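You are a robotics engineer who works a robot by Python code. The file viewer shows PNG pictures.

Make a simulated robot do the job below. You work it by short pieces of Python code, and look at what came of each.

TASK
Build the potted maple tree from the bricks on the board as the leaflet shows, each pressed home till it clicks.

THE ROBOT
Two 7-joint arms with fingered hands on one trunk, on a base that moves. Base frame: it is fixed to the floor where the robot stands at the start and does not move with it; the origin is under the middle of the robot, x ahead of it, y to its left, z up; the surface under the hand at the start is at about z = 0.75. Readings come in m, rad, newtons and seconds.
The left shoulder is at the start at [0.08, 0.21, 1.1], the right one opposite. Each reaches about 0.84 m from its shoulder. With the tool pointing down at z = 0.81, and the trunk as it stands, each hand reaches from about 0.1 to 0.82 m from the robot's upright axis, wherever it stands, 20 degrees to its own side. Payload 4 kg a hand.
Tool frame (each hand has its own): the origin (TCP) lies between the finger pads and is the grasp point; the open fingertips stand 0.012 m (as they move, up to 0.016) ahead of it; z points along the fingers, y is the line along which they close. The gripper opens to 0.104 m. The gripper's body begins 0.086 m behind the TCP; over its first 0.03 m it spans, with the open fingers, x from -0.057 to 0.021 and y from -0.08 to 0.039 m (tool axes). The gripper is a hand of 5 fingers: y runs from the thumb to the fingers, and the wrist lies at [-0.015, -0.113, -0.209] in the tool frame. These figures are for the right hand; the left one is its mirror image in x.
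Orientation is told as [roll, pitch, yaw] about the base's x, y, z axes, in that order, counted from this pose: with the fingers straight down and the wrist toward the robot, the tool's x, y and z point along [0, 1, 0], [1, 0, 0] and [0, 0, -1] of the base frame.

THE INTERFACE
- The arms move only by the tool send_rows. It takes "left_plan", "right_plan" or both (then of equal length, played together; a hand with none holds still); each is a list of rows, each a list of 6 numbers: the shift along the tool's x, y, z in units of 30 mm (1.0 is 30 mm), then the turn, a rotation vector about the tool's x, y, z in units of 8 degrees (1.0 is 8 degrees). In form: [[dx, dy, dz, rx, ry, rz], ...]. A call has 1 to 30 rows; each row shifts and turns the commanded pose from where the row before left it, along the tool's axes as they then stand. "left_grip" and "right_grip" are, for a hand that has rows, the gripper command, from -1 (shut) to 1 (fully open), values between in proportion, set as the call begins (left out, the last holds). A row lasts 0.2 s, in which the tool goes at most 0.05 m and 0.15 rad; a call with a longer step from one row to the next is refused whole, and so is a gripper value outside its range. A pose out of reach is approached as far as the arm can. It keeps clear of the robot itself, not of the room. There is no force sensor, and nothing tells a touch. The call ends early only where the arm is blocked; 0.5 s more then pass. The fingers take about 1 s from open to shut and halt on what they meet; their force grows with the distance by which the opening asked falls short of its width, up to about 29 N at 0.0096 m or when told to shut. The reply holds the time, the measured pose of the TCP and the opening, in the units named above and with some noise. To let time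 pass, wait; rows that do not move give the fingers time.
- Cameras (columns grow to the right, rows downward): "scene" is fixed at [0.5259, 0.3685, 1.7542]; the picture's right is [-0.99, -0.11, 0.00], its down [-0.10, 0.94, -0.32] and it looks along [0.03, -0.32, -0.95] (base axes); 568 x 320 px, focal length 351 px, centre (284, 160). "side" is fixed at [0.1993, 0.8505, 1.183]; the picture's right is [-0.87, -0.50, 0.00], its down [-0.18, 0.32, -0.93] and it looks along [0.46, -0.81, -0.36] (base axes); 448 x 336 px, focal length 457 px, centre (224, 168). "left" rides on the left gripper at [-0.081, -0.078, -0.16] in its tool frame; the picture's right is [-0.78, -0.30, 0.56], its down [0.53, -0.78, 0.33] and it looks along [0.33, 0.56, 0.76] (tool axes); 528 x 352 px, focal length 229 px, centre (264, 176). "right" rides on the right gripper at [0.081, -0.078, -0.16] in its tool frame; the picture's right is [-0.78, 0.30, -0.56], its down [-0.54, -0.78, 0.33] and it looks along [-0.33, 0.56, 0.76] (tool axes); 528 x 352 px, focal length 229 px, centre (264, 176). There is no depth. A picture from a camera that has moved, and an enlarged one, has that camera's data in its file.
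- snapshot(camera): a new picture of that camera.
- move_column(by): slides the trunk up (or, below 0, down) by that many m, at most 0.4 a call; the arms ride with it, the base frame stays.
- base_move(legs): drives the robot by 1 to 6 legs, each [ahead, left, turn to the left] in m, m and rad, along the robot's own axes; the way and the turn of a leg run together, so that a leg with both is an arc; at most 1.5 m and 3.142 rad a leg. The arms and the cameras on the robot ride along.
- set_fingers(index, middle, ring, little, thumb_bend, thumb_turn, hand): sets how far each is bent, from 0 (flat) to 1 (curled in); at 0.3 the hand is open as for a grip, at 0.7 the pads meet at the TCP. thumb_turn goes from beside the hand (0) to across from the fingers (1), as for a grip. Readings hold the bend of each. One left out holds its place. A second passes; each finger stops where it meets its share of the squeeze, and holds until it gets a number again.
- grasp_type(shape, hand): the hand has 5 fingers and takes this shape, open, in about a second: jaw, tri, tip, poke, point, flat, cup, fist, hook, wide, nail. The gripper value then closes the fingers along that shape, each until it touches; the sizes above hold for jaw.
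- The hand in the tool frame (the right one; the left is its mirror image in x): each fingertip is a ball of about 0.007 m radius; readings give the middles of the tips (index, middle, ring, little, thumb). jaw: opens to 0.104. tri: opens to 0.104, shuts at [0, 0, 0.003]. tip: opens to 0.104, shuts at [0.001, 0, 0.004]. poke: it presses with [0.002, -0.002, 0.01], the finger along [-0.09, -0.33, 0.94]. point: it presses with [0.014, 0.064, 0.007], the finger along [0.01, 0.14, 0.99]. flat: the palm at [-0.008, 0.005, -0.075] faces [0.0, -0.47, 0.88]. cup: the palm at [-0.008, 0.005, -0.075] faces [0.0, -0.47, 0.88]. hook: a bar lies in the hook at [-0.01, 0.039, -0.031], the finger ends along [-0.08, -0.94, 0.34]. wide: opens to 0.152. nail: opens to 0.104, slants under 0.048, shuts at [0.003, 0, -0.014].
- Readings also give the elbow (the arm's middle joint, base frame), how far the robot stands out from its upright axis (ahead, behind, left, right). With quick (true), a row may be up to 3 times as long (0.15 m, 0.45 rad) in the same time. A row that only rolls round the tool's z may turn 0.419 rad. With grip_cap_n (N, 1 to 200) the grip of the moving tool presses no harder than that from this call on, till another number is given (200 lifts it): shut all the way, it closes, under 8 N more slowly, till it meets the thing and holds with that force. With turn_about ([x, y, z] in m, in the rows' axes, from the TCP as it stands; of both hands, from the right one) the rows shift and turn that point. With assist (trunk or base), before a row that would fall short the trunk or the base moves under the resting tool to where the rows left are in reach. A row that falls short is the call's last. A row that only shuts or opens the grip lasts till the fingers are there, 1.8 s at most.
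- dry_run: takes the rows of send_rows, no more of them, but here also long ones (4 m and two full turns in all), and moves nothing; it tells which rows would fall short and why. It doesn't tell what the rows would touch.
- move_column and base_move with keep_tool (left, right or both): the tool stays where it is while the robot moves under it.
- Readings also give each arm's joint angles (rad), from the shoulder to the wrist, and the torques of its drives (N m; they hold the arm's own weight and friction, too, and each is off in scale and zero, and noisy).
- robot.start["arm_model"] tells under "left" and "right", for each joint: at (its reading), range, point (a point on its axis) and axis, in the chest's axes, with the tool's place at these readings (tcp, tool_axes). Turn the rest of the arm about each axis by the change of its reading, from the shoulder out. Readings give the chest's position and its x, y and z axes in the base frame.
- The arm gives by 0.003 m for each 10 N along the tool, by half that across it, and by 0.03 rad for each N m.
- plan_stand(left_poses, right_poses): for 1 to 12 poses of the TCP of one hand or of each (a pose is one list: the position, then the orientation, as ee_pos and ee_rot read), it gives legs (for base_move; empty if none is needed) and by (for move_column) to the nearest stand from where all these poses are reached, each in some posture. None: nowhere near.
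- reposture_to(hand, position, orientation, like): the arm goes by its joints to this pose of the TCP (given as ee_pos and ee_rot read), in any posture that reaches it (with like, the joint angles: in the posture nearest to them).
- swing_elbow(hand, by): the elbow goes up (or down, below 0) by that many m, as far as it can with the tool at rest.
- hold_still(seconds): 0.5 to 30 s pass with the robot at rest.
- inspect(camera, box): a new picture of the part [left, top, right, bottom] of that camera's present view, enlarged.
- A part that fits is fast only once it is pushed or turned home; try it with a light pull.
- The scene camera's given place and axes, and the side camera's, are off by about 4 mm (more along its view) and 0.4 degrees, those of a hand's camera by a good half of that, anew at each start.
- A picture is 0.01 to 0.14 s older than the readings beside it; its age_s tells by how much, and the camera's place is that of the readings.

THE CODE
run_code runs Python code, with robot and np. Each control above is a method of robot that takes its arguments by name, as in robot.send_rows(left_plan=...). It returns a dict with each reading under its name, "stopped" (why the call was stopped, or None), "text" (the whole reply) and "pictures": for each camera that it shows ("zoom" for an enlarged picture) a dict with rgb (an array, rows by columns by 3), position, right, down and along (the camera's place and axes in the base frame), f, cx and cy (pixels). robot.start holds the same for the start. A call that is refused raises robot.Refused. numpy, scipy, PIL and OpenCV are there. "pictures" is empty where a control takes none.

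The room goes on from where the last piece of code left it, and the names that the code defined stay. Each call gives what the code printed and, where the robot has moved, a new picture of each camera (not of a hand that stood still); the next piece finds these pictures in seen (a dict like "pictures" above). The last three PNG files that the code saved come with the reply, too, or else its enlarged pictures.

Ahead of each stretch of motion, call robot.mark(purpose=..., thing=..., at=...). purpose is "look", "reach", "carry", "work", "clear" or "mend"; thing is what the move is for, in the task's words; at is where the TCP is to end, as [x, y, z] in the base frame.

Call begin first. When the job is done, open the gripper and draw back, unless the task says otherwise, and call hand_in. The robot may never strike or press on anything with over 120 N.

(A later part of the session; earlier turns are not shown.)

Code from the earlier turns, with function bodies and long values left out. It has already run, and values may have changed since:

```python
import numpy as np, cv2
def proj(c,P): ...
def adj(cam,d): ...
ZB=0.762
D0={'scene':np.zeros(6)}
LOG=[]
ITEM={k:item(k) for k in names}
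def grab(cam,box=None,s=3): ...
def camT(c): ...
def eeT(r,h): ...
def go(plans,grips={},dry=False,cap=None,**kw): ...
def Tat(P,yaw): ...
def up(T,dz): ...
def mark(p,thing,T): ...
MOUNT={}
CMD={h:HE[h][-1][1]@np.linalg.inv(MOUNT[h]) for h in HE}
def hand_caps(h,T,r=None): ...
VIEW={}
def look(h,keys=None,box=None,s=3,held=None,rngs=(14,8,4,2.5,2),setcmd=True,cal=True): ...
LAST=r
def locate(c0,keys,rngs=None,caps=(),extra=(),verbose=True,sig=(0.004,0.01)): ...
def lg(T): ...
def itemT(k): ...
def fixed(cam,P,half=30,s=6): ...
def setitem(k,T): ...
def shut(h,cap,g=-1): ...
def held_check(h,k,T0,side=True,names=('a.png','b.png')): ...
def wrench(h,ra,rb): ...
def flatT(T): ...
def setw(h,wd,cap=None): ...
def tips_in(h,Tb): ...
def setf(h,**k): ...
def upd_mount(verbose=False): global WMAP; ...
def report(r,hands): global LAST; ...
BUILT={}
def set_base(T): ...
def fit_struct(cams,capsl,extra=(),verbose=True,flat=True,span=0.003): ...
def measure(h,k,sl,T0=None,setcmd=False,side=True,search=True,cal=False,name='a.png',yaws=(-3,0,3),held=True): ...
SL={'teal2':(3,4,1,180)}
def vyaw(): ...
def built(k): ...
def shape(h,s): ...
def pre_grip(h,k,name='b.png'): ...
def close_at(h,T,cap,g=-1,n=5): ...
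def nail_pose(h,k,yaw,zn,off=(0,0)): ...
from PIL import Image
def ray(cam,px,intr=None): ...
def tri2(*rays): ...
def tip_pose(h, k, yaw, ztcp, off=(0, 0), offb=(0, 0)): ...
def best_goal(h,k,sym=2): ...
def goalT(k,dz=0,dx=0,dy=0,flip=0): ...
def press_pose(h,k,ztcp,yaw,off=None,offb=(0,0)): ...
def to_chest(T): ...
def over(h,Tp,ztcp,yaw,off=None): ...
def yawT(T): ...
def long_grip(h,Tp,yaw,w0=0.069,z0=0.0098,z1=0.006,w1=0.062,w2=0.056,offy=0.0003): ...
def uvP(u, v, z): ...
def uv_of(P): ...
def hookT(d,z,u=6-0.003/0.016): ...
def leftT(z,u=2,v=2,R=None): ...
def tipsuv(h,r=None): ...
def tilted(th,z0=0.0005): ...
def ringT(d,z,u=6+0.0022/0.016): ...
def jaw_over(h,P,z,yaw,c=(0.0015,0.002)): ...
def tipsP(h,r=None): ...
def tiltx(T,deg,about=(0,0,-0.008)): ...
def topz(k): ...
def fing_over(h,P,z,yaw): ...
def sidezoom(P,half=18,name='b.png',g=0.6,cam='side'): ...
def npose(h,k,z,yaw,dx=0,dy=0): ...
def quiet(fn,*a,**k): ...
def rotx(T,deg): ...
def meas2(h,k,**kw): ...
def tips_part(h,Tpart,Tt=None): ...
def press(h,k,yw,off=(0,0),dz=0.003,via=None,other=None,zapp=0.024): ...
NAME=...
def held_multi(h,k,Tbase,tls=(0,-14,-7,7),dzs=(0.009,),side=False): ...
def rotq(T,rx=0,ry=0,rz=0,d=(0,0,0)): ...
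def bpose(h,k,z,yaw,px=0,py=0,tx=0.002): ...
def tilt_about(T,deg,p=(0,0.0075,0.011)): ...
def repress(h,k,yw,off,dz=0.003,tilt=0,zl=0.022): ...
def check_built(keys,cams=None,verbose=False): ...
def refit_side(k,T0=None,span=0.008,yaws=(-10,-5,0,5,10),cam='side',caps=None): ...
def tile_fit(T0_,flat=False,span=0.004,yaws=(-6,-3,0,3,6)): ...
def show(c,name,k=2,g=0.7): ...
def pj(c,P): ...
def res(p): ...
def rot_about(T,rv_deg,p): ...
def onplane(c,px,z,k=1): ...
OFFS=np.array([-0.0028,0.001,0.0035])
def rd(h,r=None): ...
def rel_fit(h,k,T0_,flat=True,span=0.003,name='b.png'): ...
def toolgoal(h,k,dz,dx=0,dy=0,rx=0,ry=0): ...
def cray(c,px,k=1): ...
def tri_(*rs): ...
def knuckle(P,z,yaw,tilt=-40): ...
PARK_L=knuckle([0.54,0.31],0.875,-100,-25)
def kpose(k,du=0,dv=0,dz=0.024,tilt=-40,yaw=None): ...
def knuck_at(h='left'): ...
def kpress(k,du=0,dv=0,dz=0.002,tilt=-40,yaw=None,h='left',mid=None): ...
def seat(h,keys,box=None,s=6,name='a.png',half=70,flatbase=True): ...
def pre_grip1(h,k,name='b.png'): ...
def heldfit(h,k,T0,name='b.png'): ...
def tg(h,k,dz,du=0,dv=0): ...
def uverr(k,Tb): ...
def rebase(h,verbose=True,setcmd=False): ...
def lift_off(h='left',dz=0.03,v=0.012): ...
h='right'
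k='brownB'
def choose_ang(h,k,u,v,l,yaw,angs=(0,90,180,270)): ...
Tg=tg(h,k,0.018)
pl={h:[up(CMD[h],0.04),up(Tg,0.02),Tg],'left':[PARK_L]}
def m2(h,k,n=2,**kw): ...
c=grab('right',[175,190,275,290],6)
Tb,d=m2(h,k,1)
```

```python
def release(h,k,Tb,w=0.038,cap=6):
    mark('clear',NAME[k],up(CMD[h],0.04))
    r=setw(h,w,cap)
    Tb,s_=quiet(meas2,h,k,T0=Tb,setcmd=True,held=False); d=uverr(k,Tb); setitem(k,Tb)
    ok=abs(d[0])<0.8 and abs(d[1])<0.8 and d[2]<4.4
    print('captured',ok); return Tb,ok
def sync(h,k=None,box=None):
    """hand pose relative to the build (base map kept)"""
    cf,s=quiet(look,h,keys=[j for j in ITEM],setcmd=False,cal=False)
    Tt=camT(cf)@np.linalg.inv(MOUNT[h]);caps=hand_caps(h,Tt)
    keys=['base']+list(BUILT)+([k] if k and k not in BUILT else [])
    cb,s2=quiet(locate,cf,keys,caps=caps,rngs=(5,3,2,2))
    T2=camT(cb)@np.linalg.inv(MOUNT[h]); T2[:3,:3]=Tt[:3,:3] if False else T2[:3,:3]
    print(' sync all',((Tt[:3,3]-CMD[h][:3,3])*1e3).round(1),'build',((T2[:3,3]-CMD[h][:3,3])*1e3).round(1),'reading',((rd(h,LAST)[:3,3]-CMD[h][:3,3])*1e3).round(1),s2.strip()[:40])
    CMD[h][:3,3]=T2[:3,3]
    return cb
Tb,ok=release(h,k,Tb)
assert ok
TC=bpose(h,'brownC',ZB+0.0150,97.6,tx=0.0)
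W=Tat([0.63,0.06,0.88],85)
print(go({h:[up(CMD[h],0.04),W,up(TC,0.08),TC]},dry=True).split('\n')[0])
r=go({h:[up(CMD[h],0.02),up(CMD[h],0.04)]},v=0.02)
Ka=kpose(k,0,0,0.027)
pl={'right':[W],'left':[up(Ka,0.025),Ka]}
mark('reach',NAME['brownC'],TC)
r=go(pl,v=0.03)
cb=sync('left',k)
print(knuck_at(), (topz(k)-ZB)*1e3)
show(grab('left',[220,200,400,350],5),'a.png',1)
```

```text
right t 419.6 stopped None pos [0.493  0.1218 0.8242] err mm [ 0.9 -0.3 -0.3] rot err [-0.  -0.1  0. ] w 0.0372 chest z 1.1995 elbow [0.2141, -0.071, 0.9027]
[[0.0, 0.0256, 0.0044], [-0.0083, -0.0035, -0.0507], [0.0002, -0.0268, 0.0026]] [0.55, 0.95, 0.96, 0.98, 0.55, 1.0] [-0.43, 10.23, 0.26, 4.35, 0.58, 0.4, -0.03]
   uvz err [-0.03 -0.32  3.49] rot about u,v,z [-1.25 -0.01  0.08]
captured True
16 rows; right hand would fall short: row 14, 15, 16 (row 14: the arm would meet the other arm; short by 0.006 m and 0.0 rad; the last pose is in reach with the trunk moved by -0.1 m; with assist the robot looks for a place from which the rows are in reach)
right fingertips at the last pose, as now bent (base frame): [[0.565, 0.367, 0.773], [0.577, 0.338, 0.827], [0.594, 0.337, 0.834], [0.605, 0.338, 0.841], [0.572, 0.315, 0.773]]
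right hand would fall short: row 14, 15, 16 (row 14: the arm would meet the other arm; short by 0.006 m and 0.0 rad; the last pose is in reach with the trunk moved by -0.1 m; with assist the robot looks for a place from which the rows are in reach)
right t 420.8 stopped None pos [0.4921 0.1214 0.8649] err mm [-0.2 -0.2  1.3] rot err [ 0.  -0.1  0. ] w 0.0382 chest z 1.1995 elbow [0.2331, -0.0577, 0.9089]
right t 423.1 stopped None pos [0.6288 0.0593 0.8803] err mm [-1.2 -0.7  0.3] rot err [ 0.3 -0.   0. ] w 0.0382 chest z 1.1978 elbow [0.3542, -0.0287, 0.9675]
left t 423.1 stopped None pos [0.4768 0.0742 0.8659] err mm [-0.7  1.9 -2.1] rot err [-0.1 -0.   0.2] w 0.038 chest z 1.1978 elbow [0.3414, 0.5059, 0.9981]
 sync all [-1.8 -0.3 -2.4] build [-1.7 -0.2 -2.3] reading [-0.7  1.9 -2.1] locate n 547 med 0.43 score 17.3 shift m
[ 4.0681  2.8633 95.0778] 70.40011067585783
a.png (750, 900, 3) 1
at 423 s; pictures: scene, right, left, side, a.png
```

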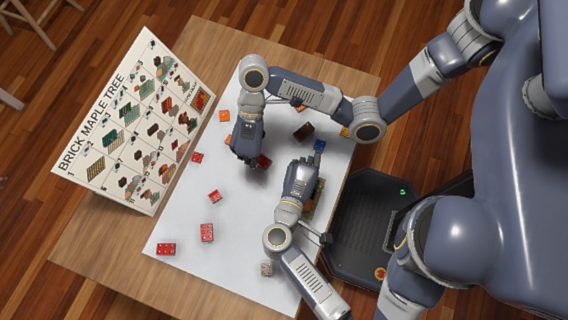

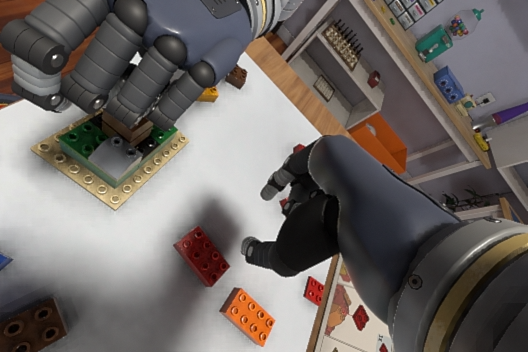

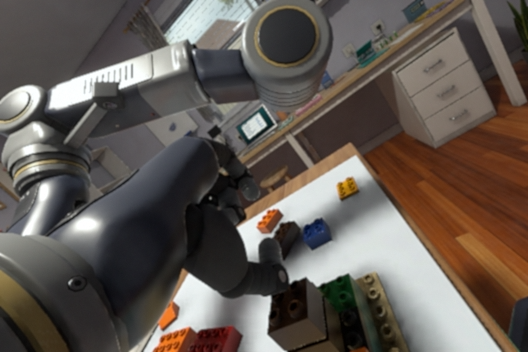

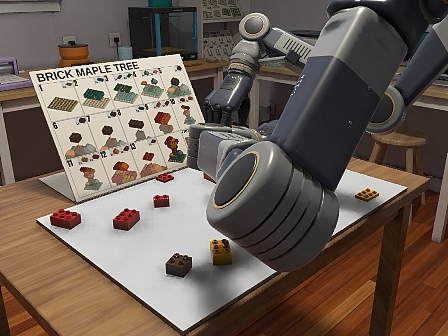

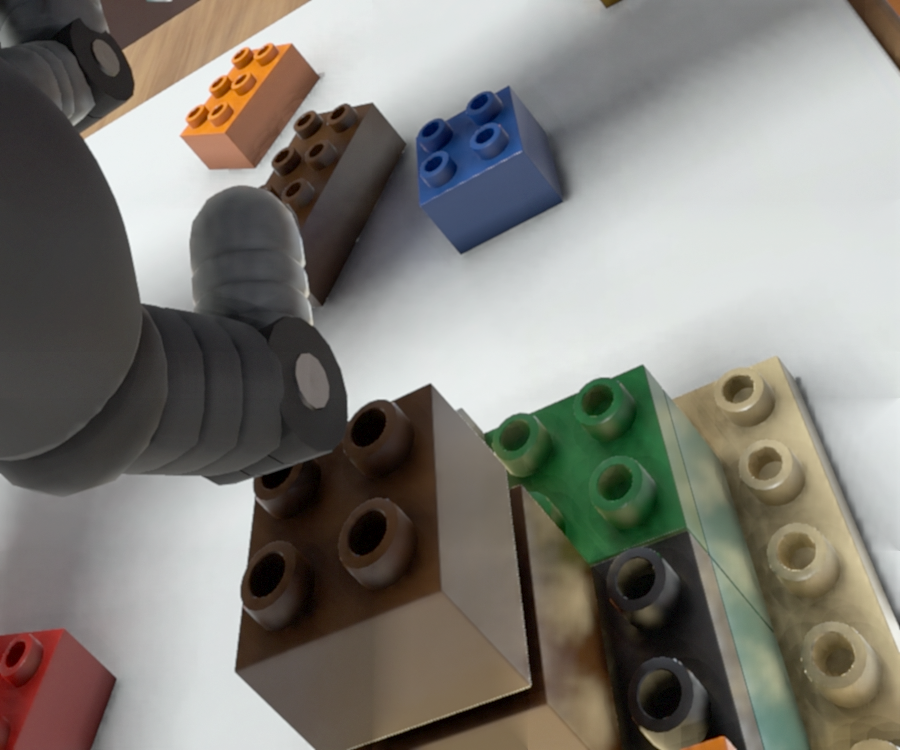

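```python
rb=kpress(k,0.03,-0.08,dz=0.0015,mid=0.020)
cb=sync('left',k) if False else None
c=grab('left',[235,250,365,350],6); show(c,'b.png',1,0.5)
c=grab('right',[70,100,170,190],6); show(c,'a.png',2,0.5)
```

```text
left t 424.7 stopped None pos [0.4791 0.0732 0.8494] err mm [3.  1.  6.9] rot err [ 0.6 -0.3  0.1] w 0.0353 chest z 1.199 elbow [0.3435, 0.503, 0.9987]
force [ 0.5  9.5 -8.5] |F| 12.8 thumb [-0.0019, -0.022, -0.0156] [0.68, 0.93, 0.95, 0.96, 0.48, 1.0]
b.png (600, 780, 3) 1
a.png (540, 600, 3) 2
at 425 s; pictures: scene, left, side, b.png, a.png
```

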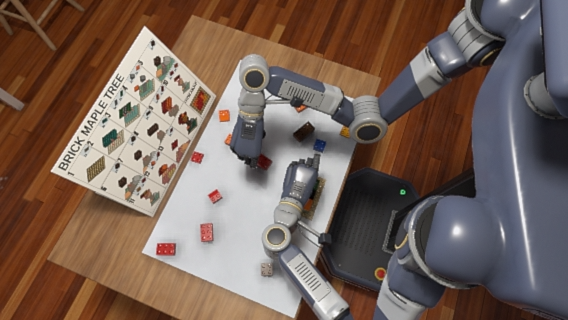

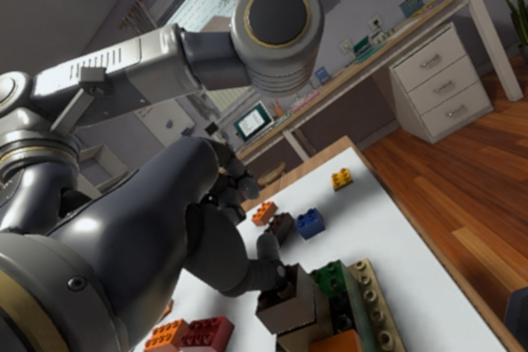

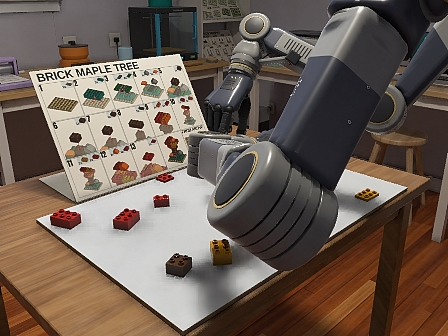

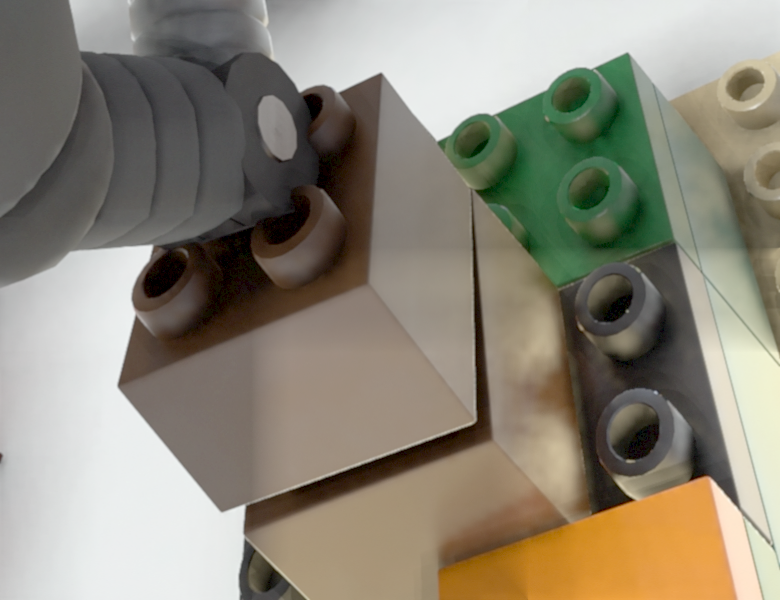

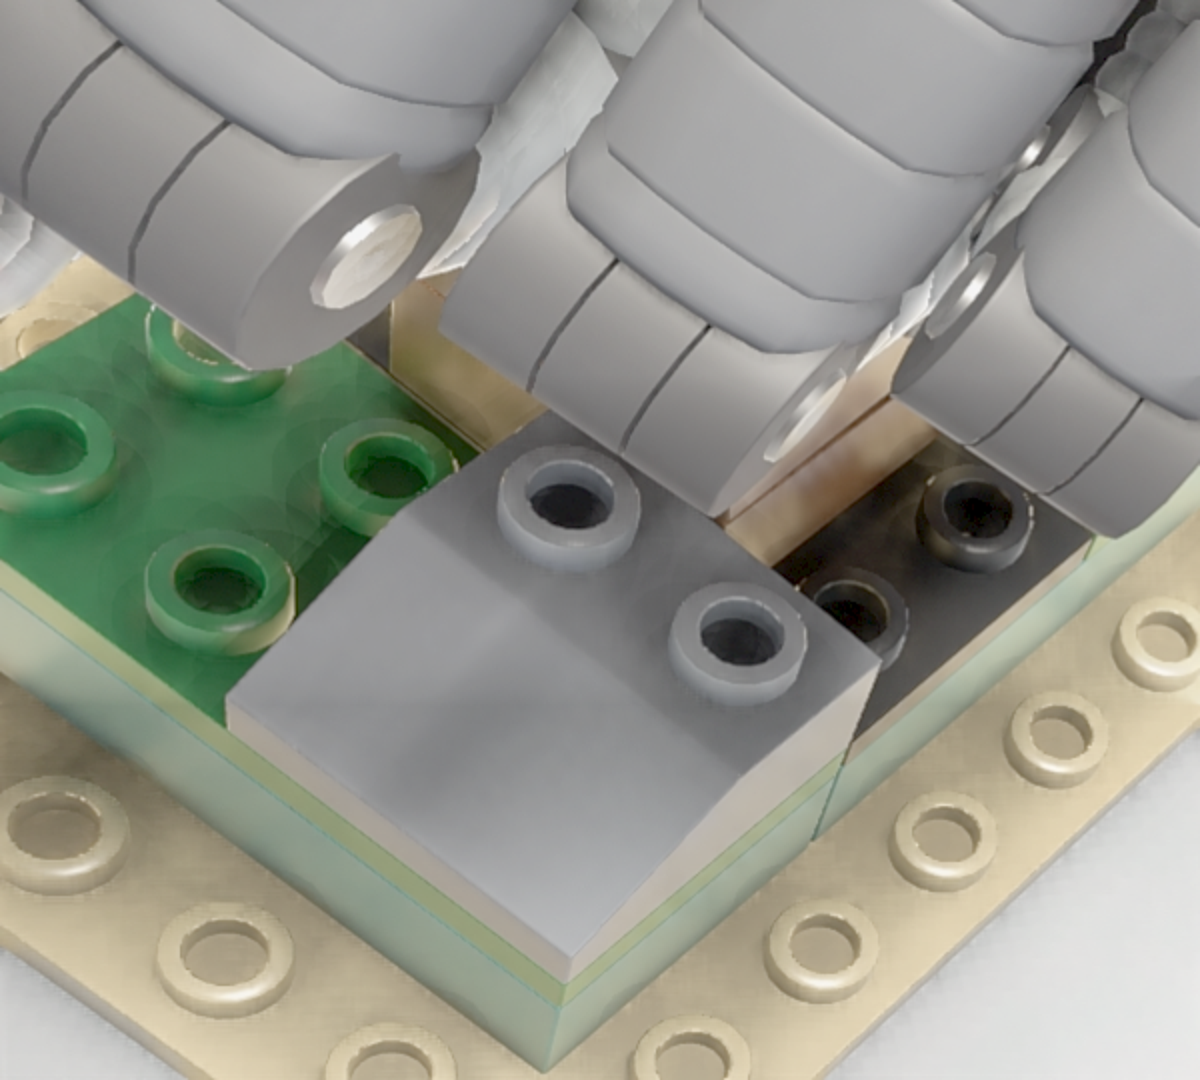

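```python
def krepress(k,du,dv,dz=0.0015,zl=0.019,h='left',tilt=-40,yaw=None):
    Kb=kpose(k,du,dv,dz,tilt,yaw); Kc=kpose(k,du,dv,zl,tilt,yaw)
    Ku=CMD[h].copy(); Ku[2,3]=Kc[2,3]
    mark('work',NAME.get(k,k),Kb)
    ra=go({h:[Ku,Kc]},v=0.008,blend=0.002)
    rb=go({h:[Kb]},v=0.006)
    F=wrench(h,ra,rb)[0]
    print('force',F.round(1),'|F|',np.linalg.norm(F).round(1),'thumb',rb[h+'_fingertips'][4],rb[h+'_bend'])
    return rb
rb=krepress(k,-0.28,-0.12,dz=0.0005)
c=grab('left',[235,250,365,350],6); show(c,'b.png',1,0.5)
c=grab('right',[70,100,170,190],6); show(c,'a.png',1,0.5)
```

```text
left t 426.2 stopped None pos [0.4797 0.0777 0.8615] err mm [3.  0.6 1.5] rot err [-0.  -0.1  0.3] w 0.036 chest z 1.2004 elbow [0.34, 0.5029, 0.9995]
left t 427.6 stopped None pos [0.4786 0.0786 0.8479] err mm [1.9 1.5 6.4] rot err [ 0.6 -0.3  0.1] w 0.0359 chest z 1.199 elbow [0.3378, 0.5021, 0.9951]
force [ 0.9 10.3 -8.9] |F| 13.7 thumb [-0.0006, -0.022, -0.0156] [0.68, 0.93, 0.95, 0.96, 0.47, 1.0]
b.png (600, 780, 3) 1
a.png (540, 600, 3) 1
at 428 s; pictures: scene, left, side, b.png, a.png
```

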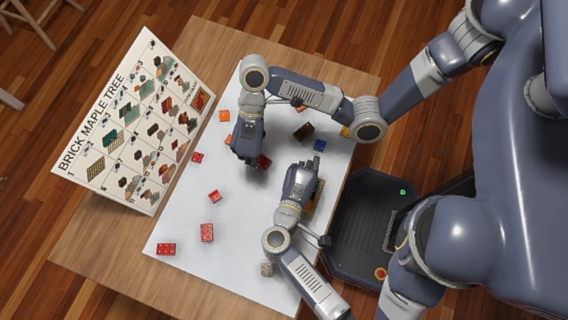

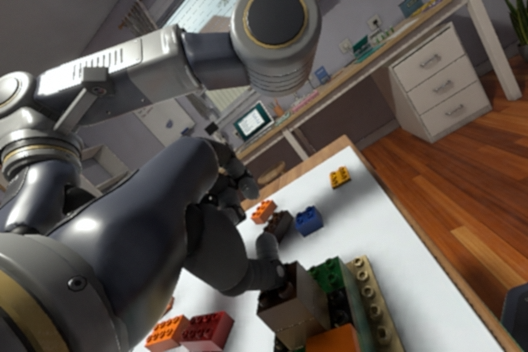

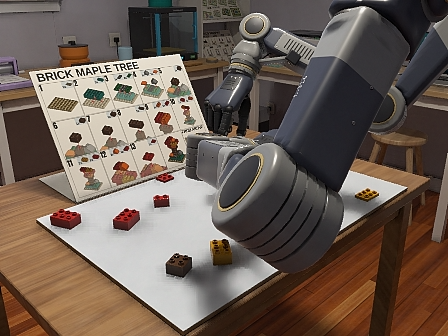

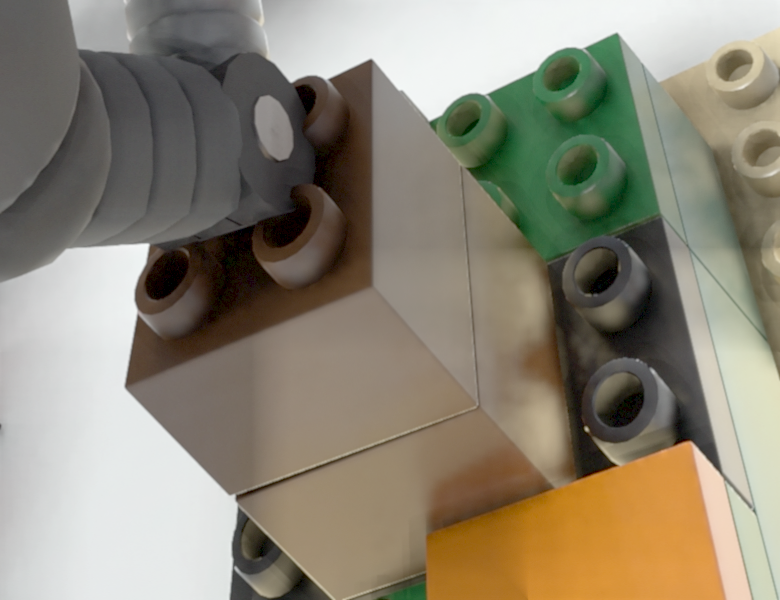

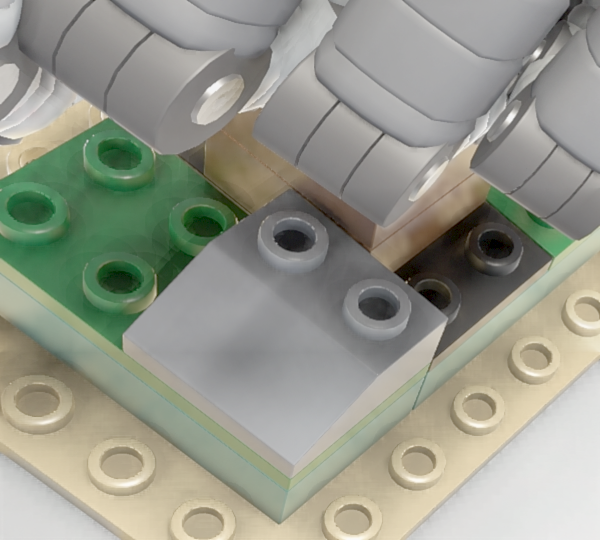

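```python
c=grab('left',[266,305,326,345],6); show(c,'b.png',3,0.55)
c=grab('right',[110,115,160,155],6); show(c,'a.png',3,0.6)
B0=itemT('base').copy()
cf=rebase('right')
cf=rebase('right')
print(itemT('base')[:3,3]-B0[:3,3], vyaw())
```

```text
b.png (240, 360, 3) 3
a.png (240, 300, 3) 3
locate n 1110 med 0.2 score 17.3 shift mm [ 0.1 -0.5  0.4] poor {'brownB': 0.86}
 tool by vision [0.6285 0.0607 0.8802] [-0.08 -0.31 84.91] vs cmd mm [-1.46  0.74  0.24] [ 0.31 -0.11 -0.09]
 base n 1222 med 0.3 score 15.9 moved mm [0.09 2.39 0.  ] deg [-0.    0.   -0.17]
locate n 1109 med 0.2 score 17.3 shift mm [ 0.1 -0.5  0.4] poor {'brownB': 0.85}
 tool by vision [0.6285 0.0607 0.8802] [-0.09 -0.31 84.91] vs cmd mm [-1.46  0.74  0.24] [ 0.3  -0.11 -0.09]
 base n 1224 med 0.3 score 15.7 moved mm [-0. -0.  0.] deg [-0.    0.    0.01]
[0.0001 0.0024 0.    ] -14.966395548049675
at 428 s; pictures: b.png, a.png
```

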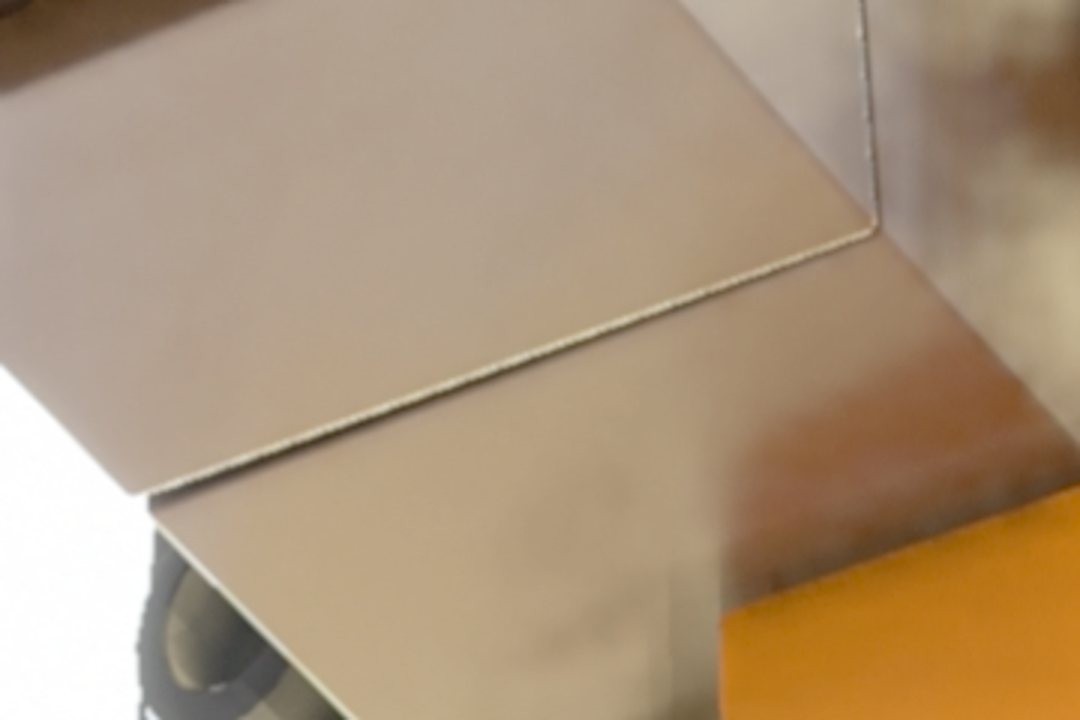

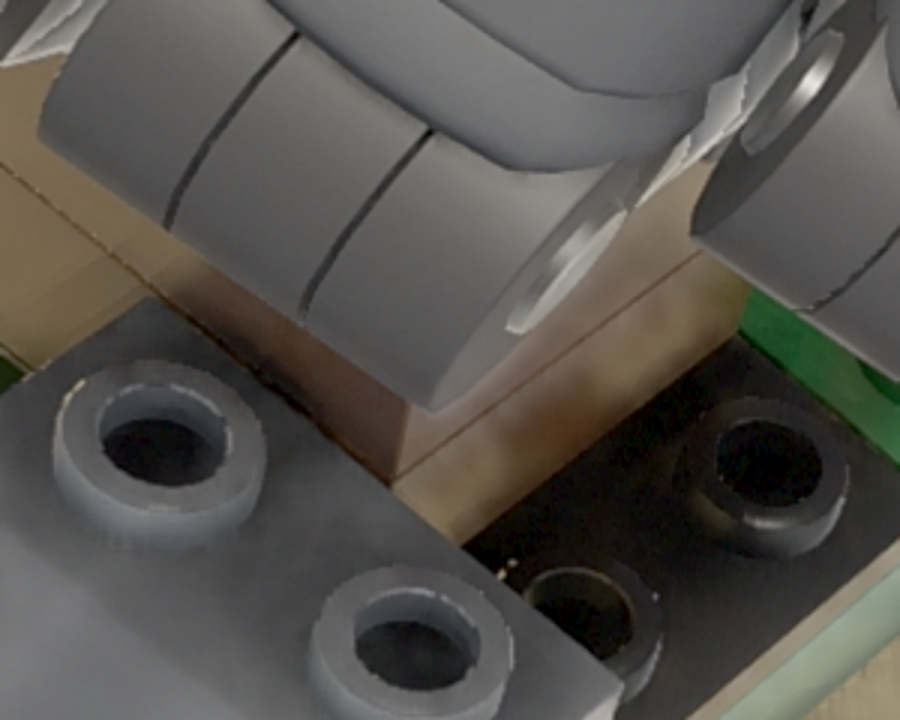

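```python
print(knuck_at())
rb=krepress(k,-0.12,0.10,dz=-0.002,zl=0.019)
c=grab('left',[235,250,365,350],6); show(c,'b.png',1,0.5)
c=grab('right',[100,105,170,165],6); show(c,'a.png',2,0.5)
```

```text
[ 3.9026  2.8634 70.9001]
left t 429.0 stopped None pos [0.4823 0.0775 0.8599] err mm [ 2.9  1.3 -0.1] rot err [ 0.  -0.2  0.6] w 0.0378 chest z 1.1986 elbow [0.3422, 0.5066, 1.0011]
left t 430.5 stopped None pos [0.4814 0.0802 0.8509] err mm [ 2.   4.  11.9] rot err [ 1.2 -0.7  0.6] w 0.0351 chest z 1.1982 elbow [0.3424, 0.5034, 0.9991]
force [ -1.5  11.5 -21.1] |F| 24.1 thumb [-0.0011, -0.0217, -0.016] [0.68, 0.93, 0.95, 0.96, 0.48, 1.0]
b.png (600, 780, 3) 1
a.png (360, 420, 3) 2
at 430 s; pictures: scene, side, b.png, a.png
```

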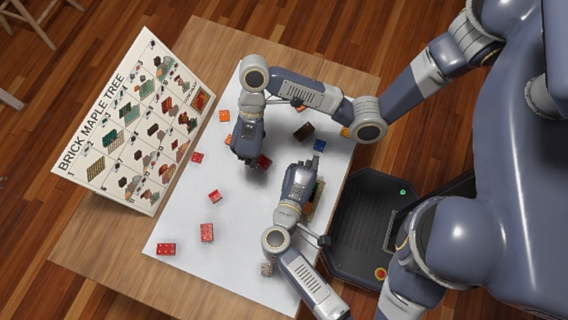

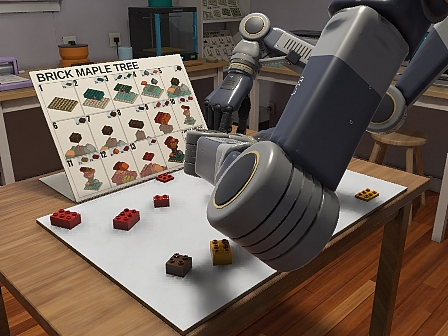

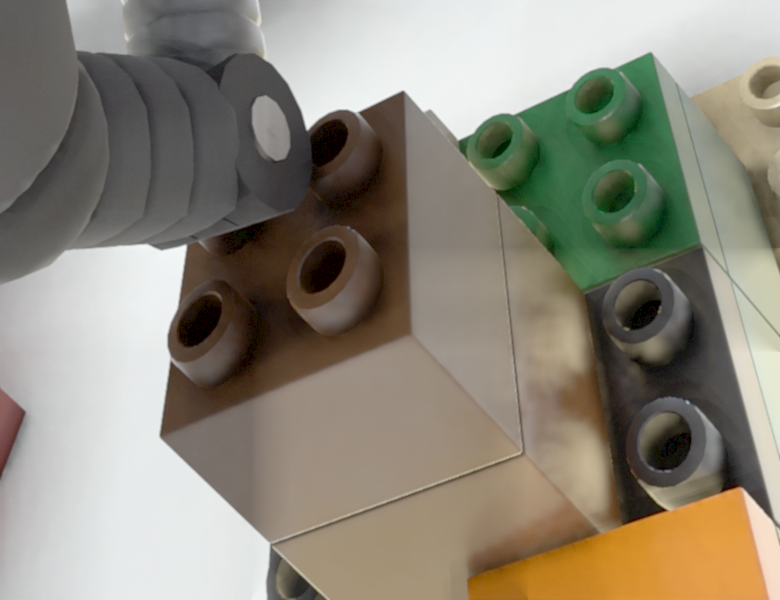

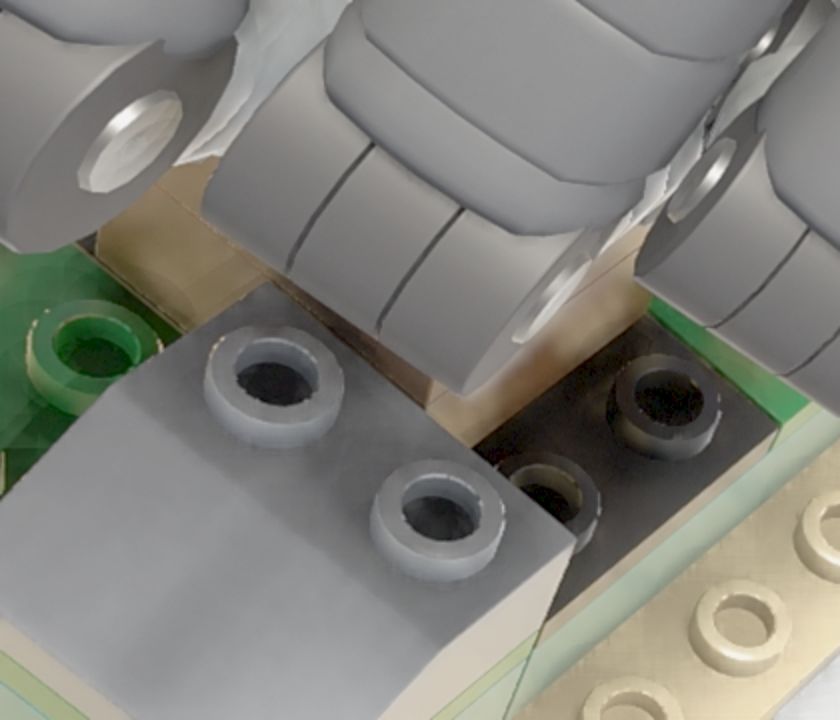

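```python
built(k)
h='right';k='brownC'
TC=bpose(h,k,ZB+0.0150,97.6,tx=0.0)
for P,z,yw,tl in [([0.47,0.50],0.92,-100,-25),([0.44,0.48],0.93,-90,-20),([0.42,0.46],0.92,-75,-15),([0.50,0.54],0.92,-100,-25)]:
    F_=knuckle(P,z,yw,tl)
    pl={'left':[up(CMD['left'],0.05),F_,F_],'right':[up(CMD['right'],0.0),up(TC,0.09),TC]}
    s=quiet(go,{'left':[up(CMD['left'],0.05),F_]},dry=True)[0]
    print(P,z,yw,tl,s.split('\n')[0][:200])
    s=quiet(go,pl,dry=True)[0]
    print('   both',s.split('\n')[0][:300])
```

```text
[0.47, 0.5] 0.92 -100 -25 every row is in reach
   both every row is in reach
[0.44, 0.48] 0.93 -90 -20 left hand would fall short: row 10, 11, 12 (row 10: the arm would meet the robot's body; short by 0.033 m and 0.035 rad; another posture of the arm reaches the last pose; with assist the robot looks f
   both left hand would fall short: row 10, 11, 12 (row 10: the arm would meet the robot's body; short by 0.033 m and 0.035 rad; another posture of the arm reaches the last pose; with assist the robot looks for a place from which the rows are in reach)
[0.42, 0.46] 0.92 -75 -15 left hand would fall short: row 8, 9, 10, 11, 12 (row 8: joint 1, 5 at its end (1 is at the shoulder); short by 0.007 m and 0.017 rad; another posture of the arm reaches the last pose; with assist the
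   both left hand would fall short: row 8, 9, 10, 11, 12 (row 8: joint 1, 5 at its end (1 is at the shoulder); short by 0.007 m and 0.017 rad; another posture of the arm reaches the last pose; with assist the robot looks for a place from which the rows are in reach)
[0.5, 0.54] 0.92 -100 -25 every row is in reach
   both every row is in reach
at 430 s; pictures: scene, side
```

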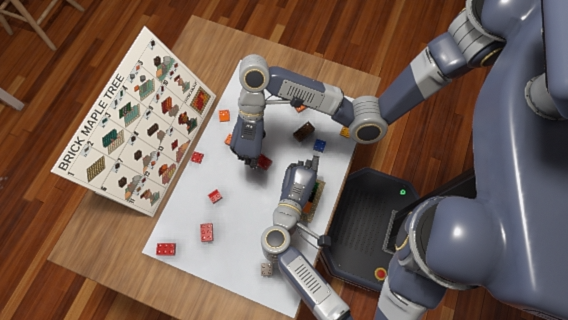

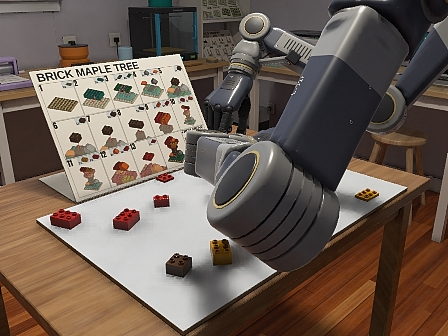

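```python
FAR_L=knuckle([0.48,0.51],0.92,-100,-25)
mark('clear',NAME['brownB'],FAR_L)
r=lift_off(dz=0.032)
pl={'left':[up(CMD['left'],0.02),FAR_L],'right':[Tat([0.615,0.22,0.875],92),up(TC,0.07),up(TC,0.032)]}
print(quiet(go,pl,dry=True)[0].split('\n')[0])
mark('reach',NAME[k],TC)
r=go(pl,v=0.04)
Tp=pre_grip1(h,k)
```

```text
left t 432.4 stopped None pos [0.481  0.0767 0.8732] err mm [1.6 0.5 2.2] rot err [-0.1 -0.1  0.4] w 0.038 chest z 1.1973 elbow [0.3434, 0.5082, 1.003]
every row is in reach
left t 435.7 stopped None pos [0.4692 0.4571 0.922 ] err mm [-0.5 -0.5  1.4] rot err [ 0.1 -0.3  0. ] w 0.038 chest z 1.199 elbow [0.2568, 0.5835, 1.2232]
right t 435.7 stopped None pos [0.5697 0.3398 0.8045] err mm [-1.9 -0.2  1.2] rot err [-0.1 -0.2  0.2] w 0.0382 chest z 1.199 elbow [0.3436, 0.0579, 1.0198]
locate n 202 med 0.29 score 21.9 shift mm [-1.  -0.4 -1.2] poor {}
 tool by vision [0.5693 0.3405 0.8035] [-0.6   0.54 97.49] vs cmd mm [-2.34  0.49  0.19] [-0.46 -0.66 -0.11]
 part brownC n 116 med 0.11 score 20.8 vs guess mm [ 0.15 -0.19 -0.  ] deg [-0.   -0.    0.02] sd/px [0.05 0.06 0.  ]
 part in hand mm [-1.9 -0.8 47.2] yaw 97.6
[[26.8, 2.3, 42.5], [-25.6, 2.3, 44.3]]
at 436 s; pictures: scene, right, left, side, b.png
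```

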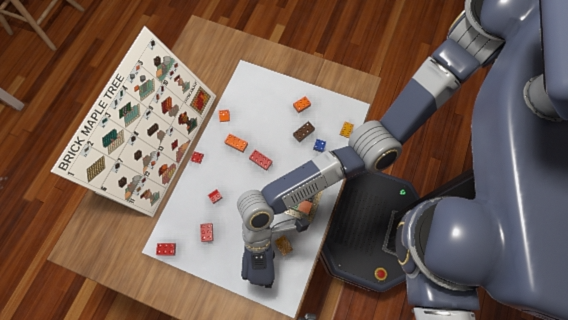

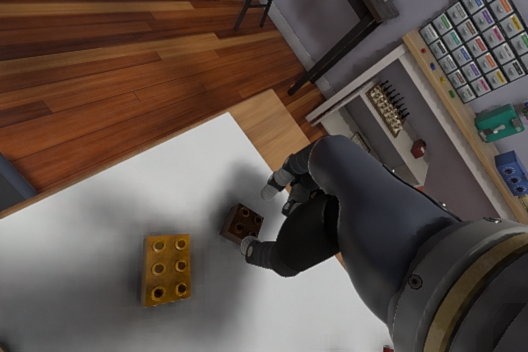

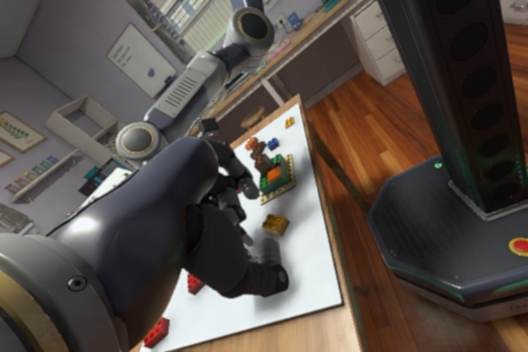

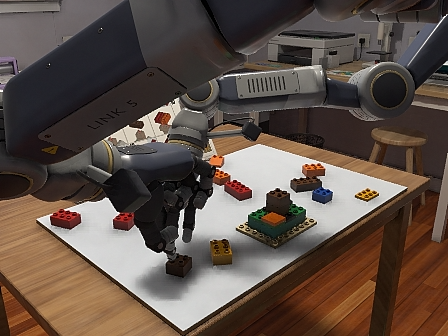

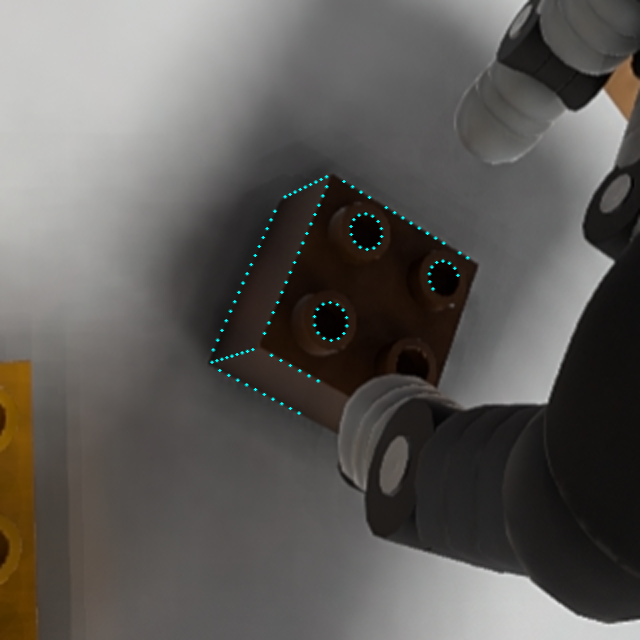

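```python
sidezoom(goalT('brownA')[:3,3],half=34,name='c.png',g=0.5)
TC=bpose(h,k,ZB+0.0148,yawT(Tp),tx=-0.0005)
r=go({h:[up(TC,0.018),TC]},v=0.012)
r=setw(h,0.025,6)
Tb=heldfit(h,k,itemT(k))
choose_ang(h,k,4,3,11,75)
cs=fixed('side',goalT('black')[:3,3],48,5); fit_struct([cs],[[]])
```

```text
right t 437.2 stopped None pos [0.5728 0.34   0.7726] err mm [1.6 0.3 1.5] rot err [0.7 0.5 0.1] w 0.0382 chest z 1.199 elbow [0.3556, 0.0584, 1.0262]
right t 438.3 stopped None pos [0.5727 0.3399 0.7726] err mm [1.5 0.2 1.5] rot err [0.7 0.5 0.1] w 0.0309 chest z 1.199 elbow [0.3554, 0.055, 1.0246]
[[0.0005, 0.0196, 0.003], [-0.0089, -0.0043, -0.0508], [-0.0008, -0.0219, 0.0023]] [0.6, 0.96, 0.98, 0.99, 0.58, 1.0] [-0.32, 20.03, 0.98, 5.11, 0.67, 0.11, -0.02]
locate n 205 med 0.27 score 21.8 shift mm [-0.4 -2.1 -0.2] poor {}
 tool by vision [0.572  0.3413 0.7718] [ 0.24 -0.49 97.64] vs cmd mm [0.77 1.54 0.75] [0.46 0.3  0.  ]
 part brownC n 88 med 0.15 score 18.6 vs guess mm [-0.34  0.73  0.06] deg [ 0.81  0.43 -0.44] sd/px [0.21 0.33 0.58]
 in hand [ 0.6 -1.  15.5] z-ZB 0.1 tilt [ 0.4 -0.8] tips [[20.7, 0.0, 12.4], [-20.8, -1.6, 13.3]]
ang 180 tool yaw 75.5
 base n 1357 med 0.34 score 18.1 moved mm [1.   4.99 0.  ] deg [ 0.  -0.  -0.1]
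at 438 s; pictures: scene, right, side, c.png, b.png
```

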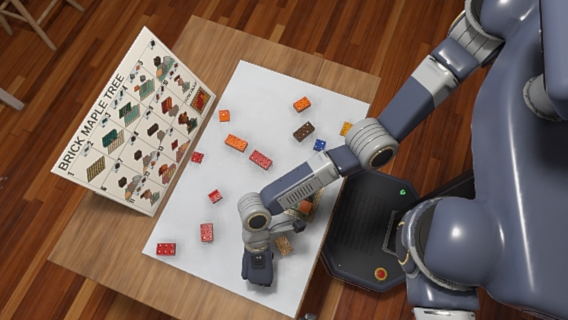

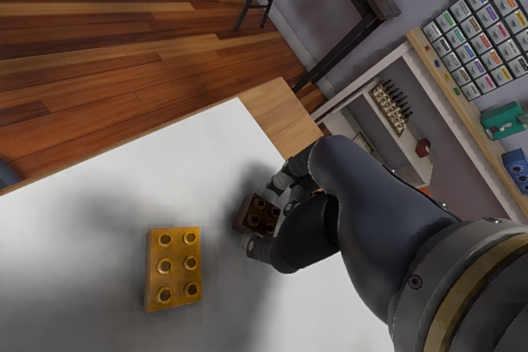

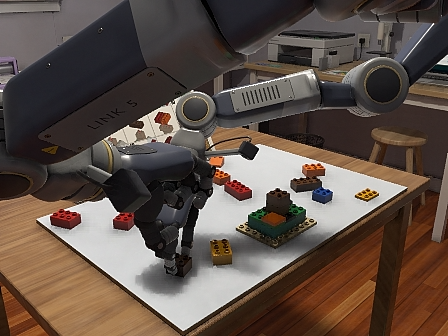

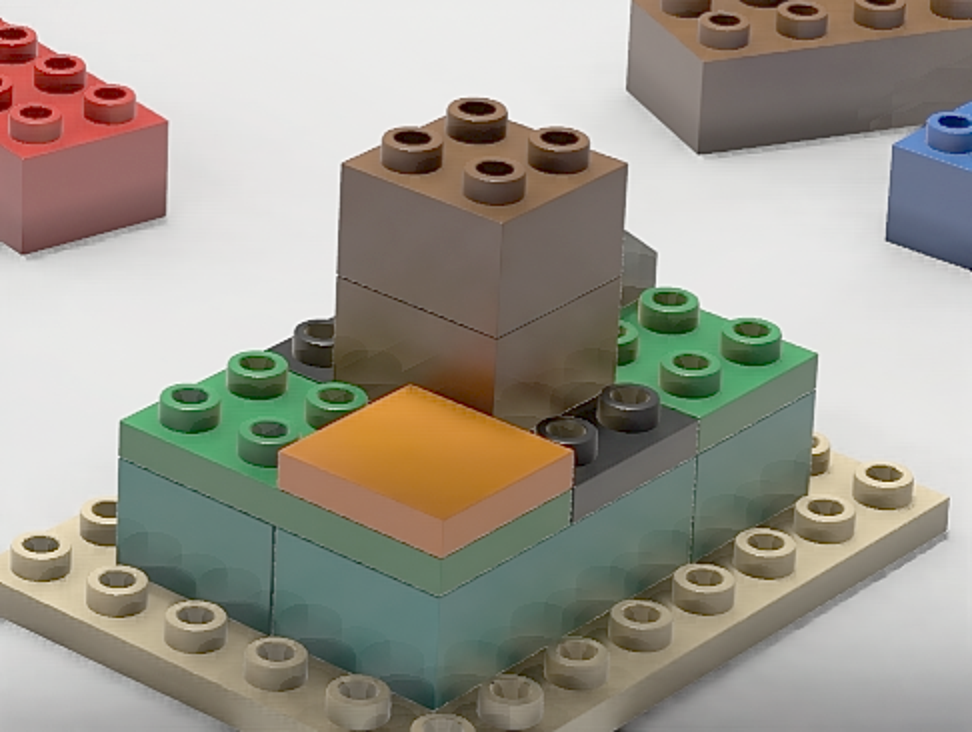

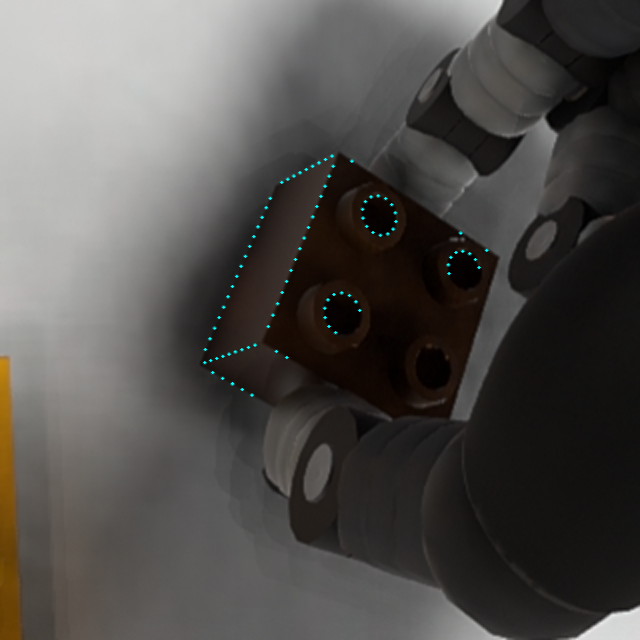

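```python
prev=None
for i,r_ in enumerate(LOG):
    if 'left_joint torques' not in r_: continue
    for hh in ('left','right'):
        if prev is not None and r_[hh+'_gripper_width']<0.012 and prev[hh+'_gripper_width']<0.014:
            Ta_,Tb_=eeT(prev,hh),eeT(r_,hh)
            if Tb_[2,3]<Ta_[2,3]-0.003 and np.linalg.norm(Tb_[:2,3]-Ta_[:2,3])<0.008:
                F=wrench(hh,prev,r_)[0]
                print(i,hh,r_['clock'],'dz',round((Tb_[2,3]-Ta_[2,3])*1e3,1),'dxy',((Tb_[:2,3]-Ta_[:2,3])*1e3).round(1),'z',round((Tb_[2,3]-OFFS[2]-ZB)*1e3,1),'F',F.round(1),'w',prev[hh+'_gripper_width'],r_[hh+'_gripper_width'],np.array(prev[hh+'_fingertips'])[[0,1,4]].round(4).tolist(),np.array(r_[hh+'_fingertips'])[[0,1,4]].round(4).tolist())
    prev=r_
c0=robot.start['pictures']['scene']
Image.fromarray(c0['rgb'][150:240,250:350]).resize((800,720),Image.BICUBIC).save('a.png')
c1=robot.snapshot(camera='scene')['pictures']['scene']
ca=adj(c0,D0['scene'])
Tn=itemT('base')
print([np.round((np.array(proj(ca,(Tn@np.array([sx*0.064,sy*0.048,0.0064,1]))[:3]))-[250,150])*8) for sx,sy in((1,1),(1,-1),(-1,-1),(-1,1))],Tn[:3,3])
```

```text
41 right 59.4 dz -6.6 dxy [2.2 2.7] z 39.5 F [ -0.7   0.6 -14.8] w 0.0045 0.005 [[0.0063, 0.0067, 0.0032], [-0.0107, 0.0075, 0.0039], [-0.0003, -0.006, 0.0023]] [[0.0063, 0.0067, 0.0032], [-0.0109, 0.0082, 0.0019], [-0.0011, -0.0082, 0.0014]]
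82 right 121.3 dz -32.7 dxy [ 1.4 -3.2] z 25.2 F [0.4 0.5 0.8] w 0.0001 0.0001 [[0.0045, 0.0057, -0.0131], [-0.0079, -0.003, -0.0477], [0.0025, -0.0062, -0.0139]] [[0.0046, 0.0012, -0.0147], [-0.0081, -0.0017, -0.0584], [0.0026, -0.0038, -0.0159]]
98 left 151.4 dz -26.2 dxy [-2.2 -0.3] z 36.3 F [  0.7   4.7 -17.4] w 0.0037 0.006 [[-0.0061, 0.0076, 0.0039], [0.0105, 0.0088, 0.0035], [-0.0003, -0.0093, 0.0039]] [[-0.0061, 0.0076, 0.0039], [0.0105, 0.0088, 0.0035], [-0.0004, -0.0051, 0.0007]]
100 left 153.8 dz -3.8 dxy [ 0.6 -0.2] z 32.6 F [-2.7 -6.7 10. ] w 0.0062 0.0046 [[-0.0061, 0.0076, 0.0039], [0.0105, 0.0088, 0.0035], [-0.0004, -0.0051, 0.0007]] [[-0.0063, 0.0066, 0.0031], [0.0111, 0.0083, 0.003], [0.0008, 0.0, -0.0011]]
110 left 197.9 dz -19.4 dxy [-2.   1.8] z 39.4 F [  1.3   1.9 -25.9] w 0.0032 0.0036 [[-0.006, 0.0098, 0.0033], [0.0116, 0.0084, 0.0042], [-0.0006, -0.0101, 0.0031]] [[-0.006, 0.0098, 0.0033], [0.0109, 0.0082, 0.0024], [0.0017, -0.0097, 0.0024]]
112 left 201.5 dz -11.8 dxy [-3.6 -4.1] z 38.6 F [ -3.    1.1 -28.6] w 0.0031 0.0038 [[-0.006, 0.0098, 0.0033], [0.0116, 0.0087, 0.0034], [0.0005, -0.01, 0.0025]] [[-0.0063, 0.0074, 0.0025], [0.0115, 0.008, 0.0021], [0.0005, -0.01, 0.0025]]
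162 left 288.0 dz -14.1 dxy [-0.5 -3.1] z 42.2 F [  0.9  -0.  -22.4] w 0.0037 0.0031 [[-0.0057, 0.0085, 0.0037], [0.0107, 0.0094, 0.0049], [-0.0003, -0.0104, 0.0028]] [[-0.0061, 0.0056, 0.0029], [0.011, 0.0066, 0.0024], [-0.0003, -0.0104, 0.0028]]
173 left 306.2 dz -12.6 dxy [ 0.9 -1.7] z 42.9 F [  0.3  -1.8 -26.3] w 0.0033 0.0056 [[-0.0059, 0.0084, 0.0039], [0.0111, 0.0085, 0.0038], [-0.0003, -0.0104, 0.0028]] [[-0.0056, 0.006, 0.0026], [0.011, 0.0072, 0.0017], [0.001, -0.0094, 0.002]]
175 left 309.7 dz -9.6 dxy [-1.9 -3.5] z 45.8 F [  3.6  -4.9 -41.1] w 0.0043 0.005 [[-0.0057, 0.0096, 0.0038], [0.0111, 0.0092, 0.0038], [0.0005, -0.0098, 0.0029]] [[-0.0066, 0.0041, 0.0021], [0.0107, 0.0065, 0.0032], [0.0005, -0.0098, 0.0029]]
187 left 326.5 dz -6.9 dxy [0.7 1. ] z -3.2 F [-1.3  1.1 -3.8] w 0.0002 0.0002 [[-0.0055, -0.0088, -0.0178], [0.0089, -0.0043, -0.0466], [-0.0014, -0.022, -0.0148]] [[-0.005, -0.0109, -0.0145], [0.0089, -0.0043, -0.0466], [-0.0003, -0.0226, -0.0156]]
[array([490., 586.]), array([235., 488.]), array([362., 167.]), array([609., 258.])] [0.4927 0.1291 0.7563]
at 438 s; pictures: a.png
```

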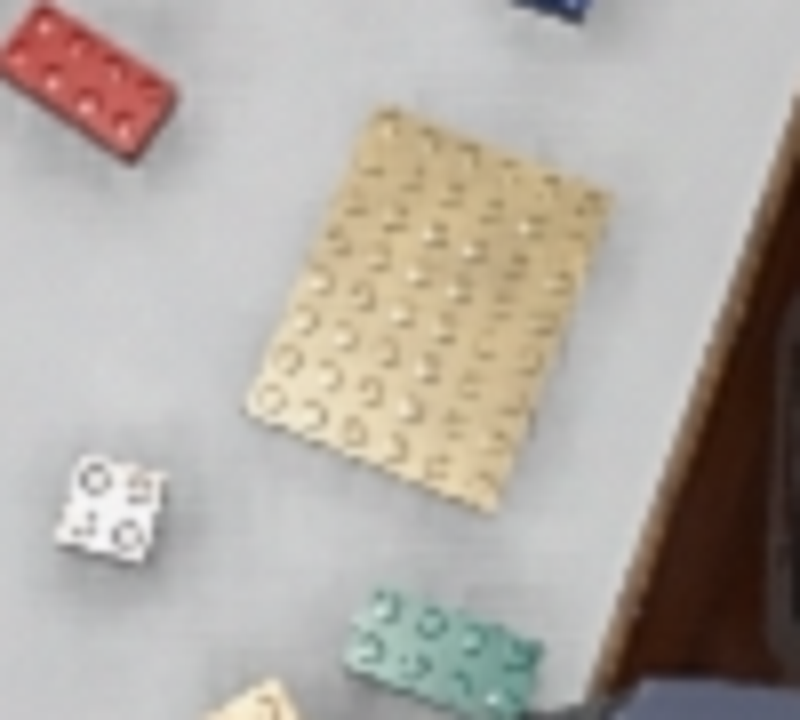

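```python
Tg=tg(h,k,0.016)
mark('carry',NAME[k],tg(h,k,0.003))
r=go({h:[up(CMD[h],0.012),up(CMD[h],0.04)]},v=0.014)
print(r[h+'_gripper_width'],r[h+'_fingertips'][0],r[h+'_fingertips'][4])
r=go({h:[up(CMD[h],0.06),up(Tg,0.02),Tg]},v=0.028)
def m1(h,k,n=2,**kw):
    for i in range(n-1): Tb,s_=quiet(measure,h,k,SL[k],setcmd=True,**kw); print([x for x in s_.split('\n') if 'base n' in x][0])
    Tb=measure(h,k,SL[k],setcmd=True,**kw); d=uverr(k,Tb); return Tb,d
Tb,d=m1(h,k)
```

```text
right t 439.8 stopped None pos [0.5722 0.3395 0.8122] err mm [ 0.2 -1.7  0.4] rot err [0.3 0.2 0.2] w 0.0281 chest z 1.199 elbow [0.349, 0.0571, 1.0199]
0.0281 [0.001, 0.0207, 0.0034] [-0.0008, -0.0219, 0.0023]
right t 442.8 stopped None pos [0.4936 0.1268 0.8585] err mm [ 0.1 -3.2  0.4] rot err [0.2 0.1 0.3] w 0.027 chest z 1.1985 elbow [0.2336, -0.0549, 0.911]
 base n 2564 med 0.37 score 17.2 moved mm [0.02 0.39 0.  ] deg [0.   0.   0.04]
locate n 473 med 0.15 score 24.9 shift mm [ 1.2 -0.8 -1. ] poor {}
 tool by vision [0.4943 0.1273 0.8586] [ 0.18  0.22 75.64] vs cmd mm [0.   0.01 0.  ] [-0.  0. -0.]
 base n 2565 med 0.38 score 17.3 moved mm [0.   0.01 0.  ] deg [0. 0. 0.]
 part brownC n 188 med 0.24 score 22.9 vs guess mm [-0.01 -0.02 -0.  ] deg [-0.03  0.03 -0.03] sd/px [0.05 0.06 0.07]
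 => part in goal frame mm [-2.83 -1.73 15.7 ] deg [ 0.    1.26 -1.53] in hand [ 0.3 -1.1 16.2]
   uvz err [ 2.83  1.73 15.7 ] rot about u,v,z [-0.   -1.26 -1.53]
at 443 s; pictures: scene, right, side, a.png
```

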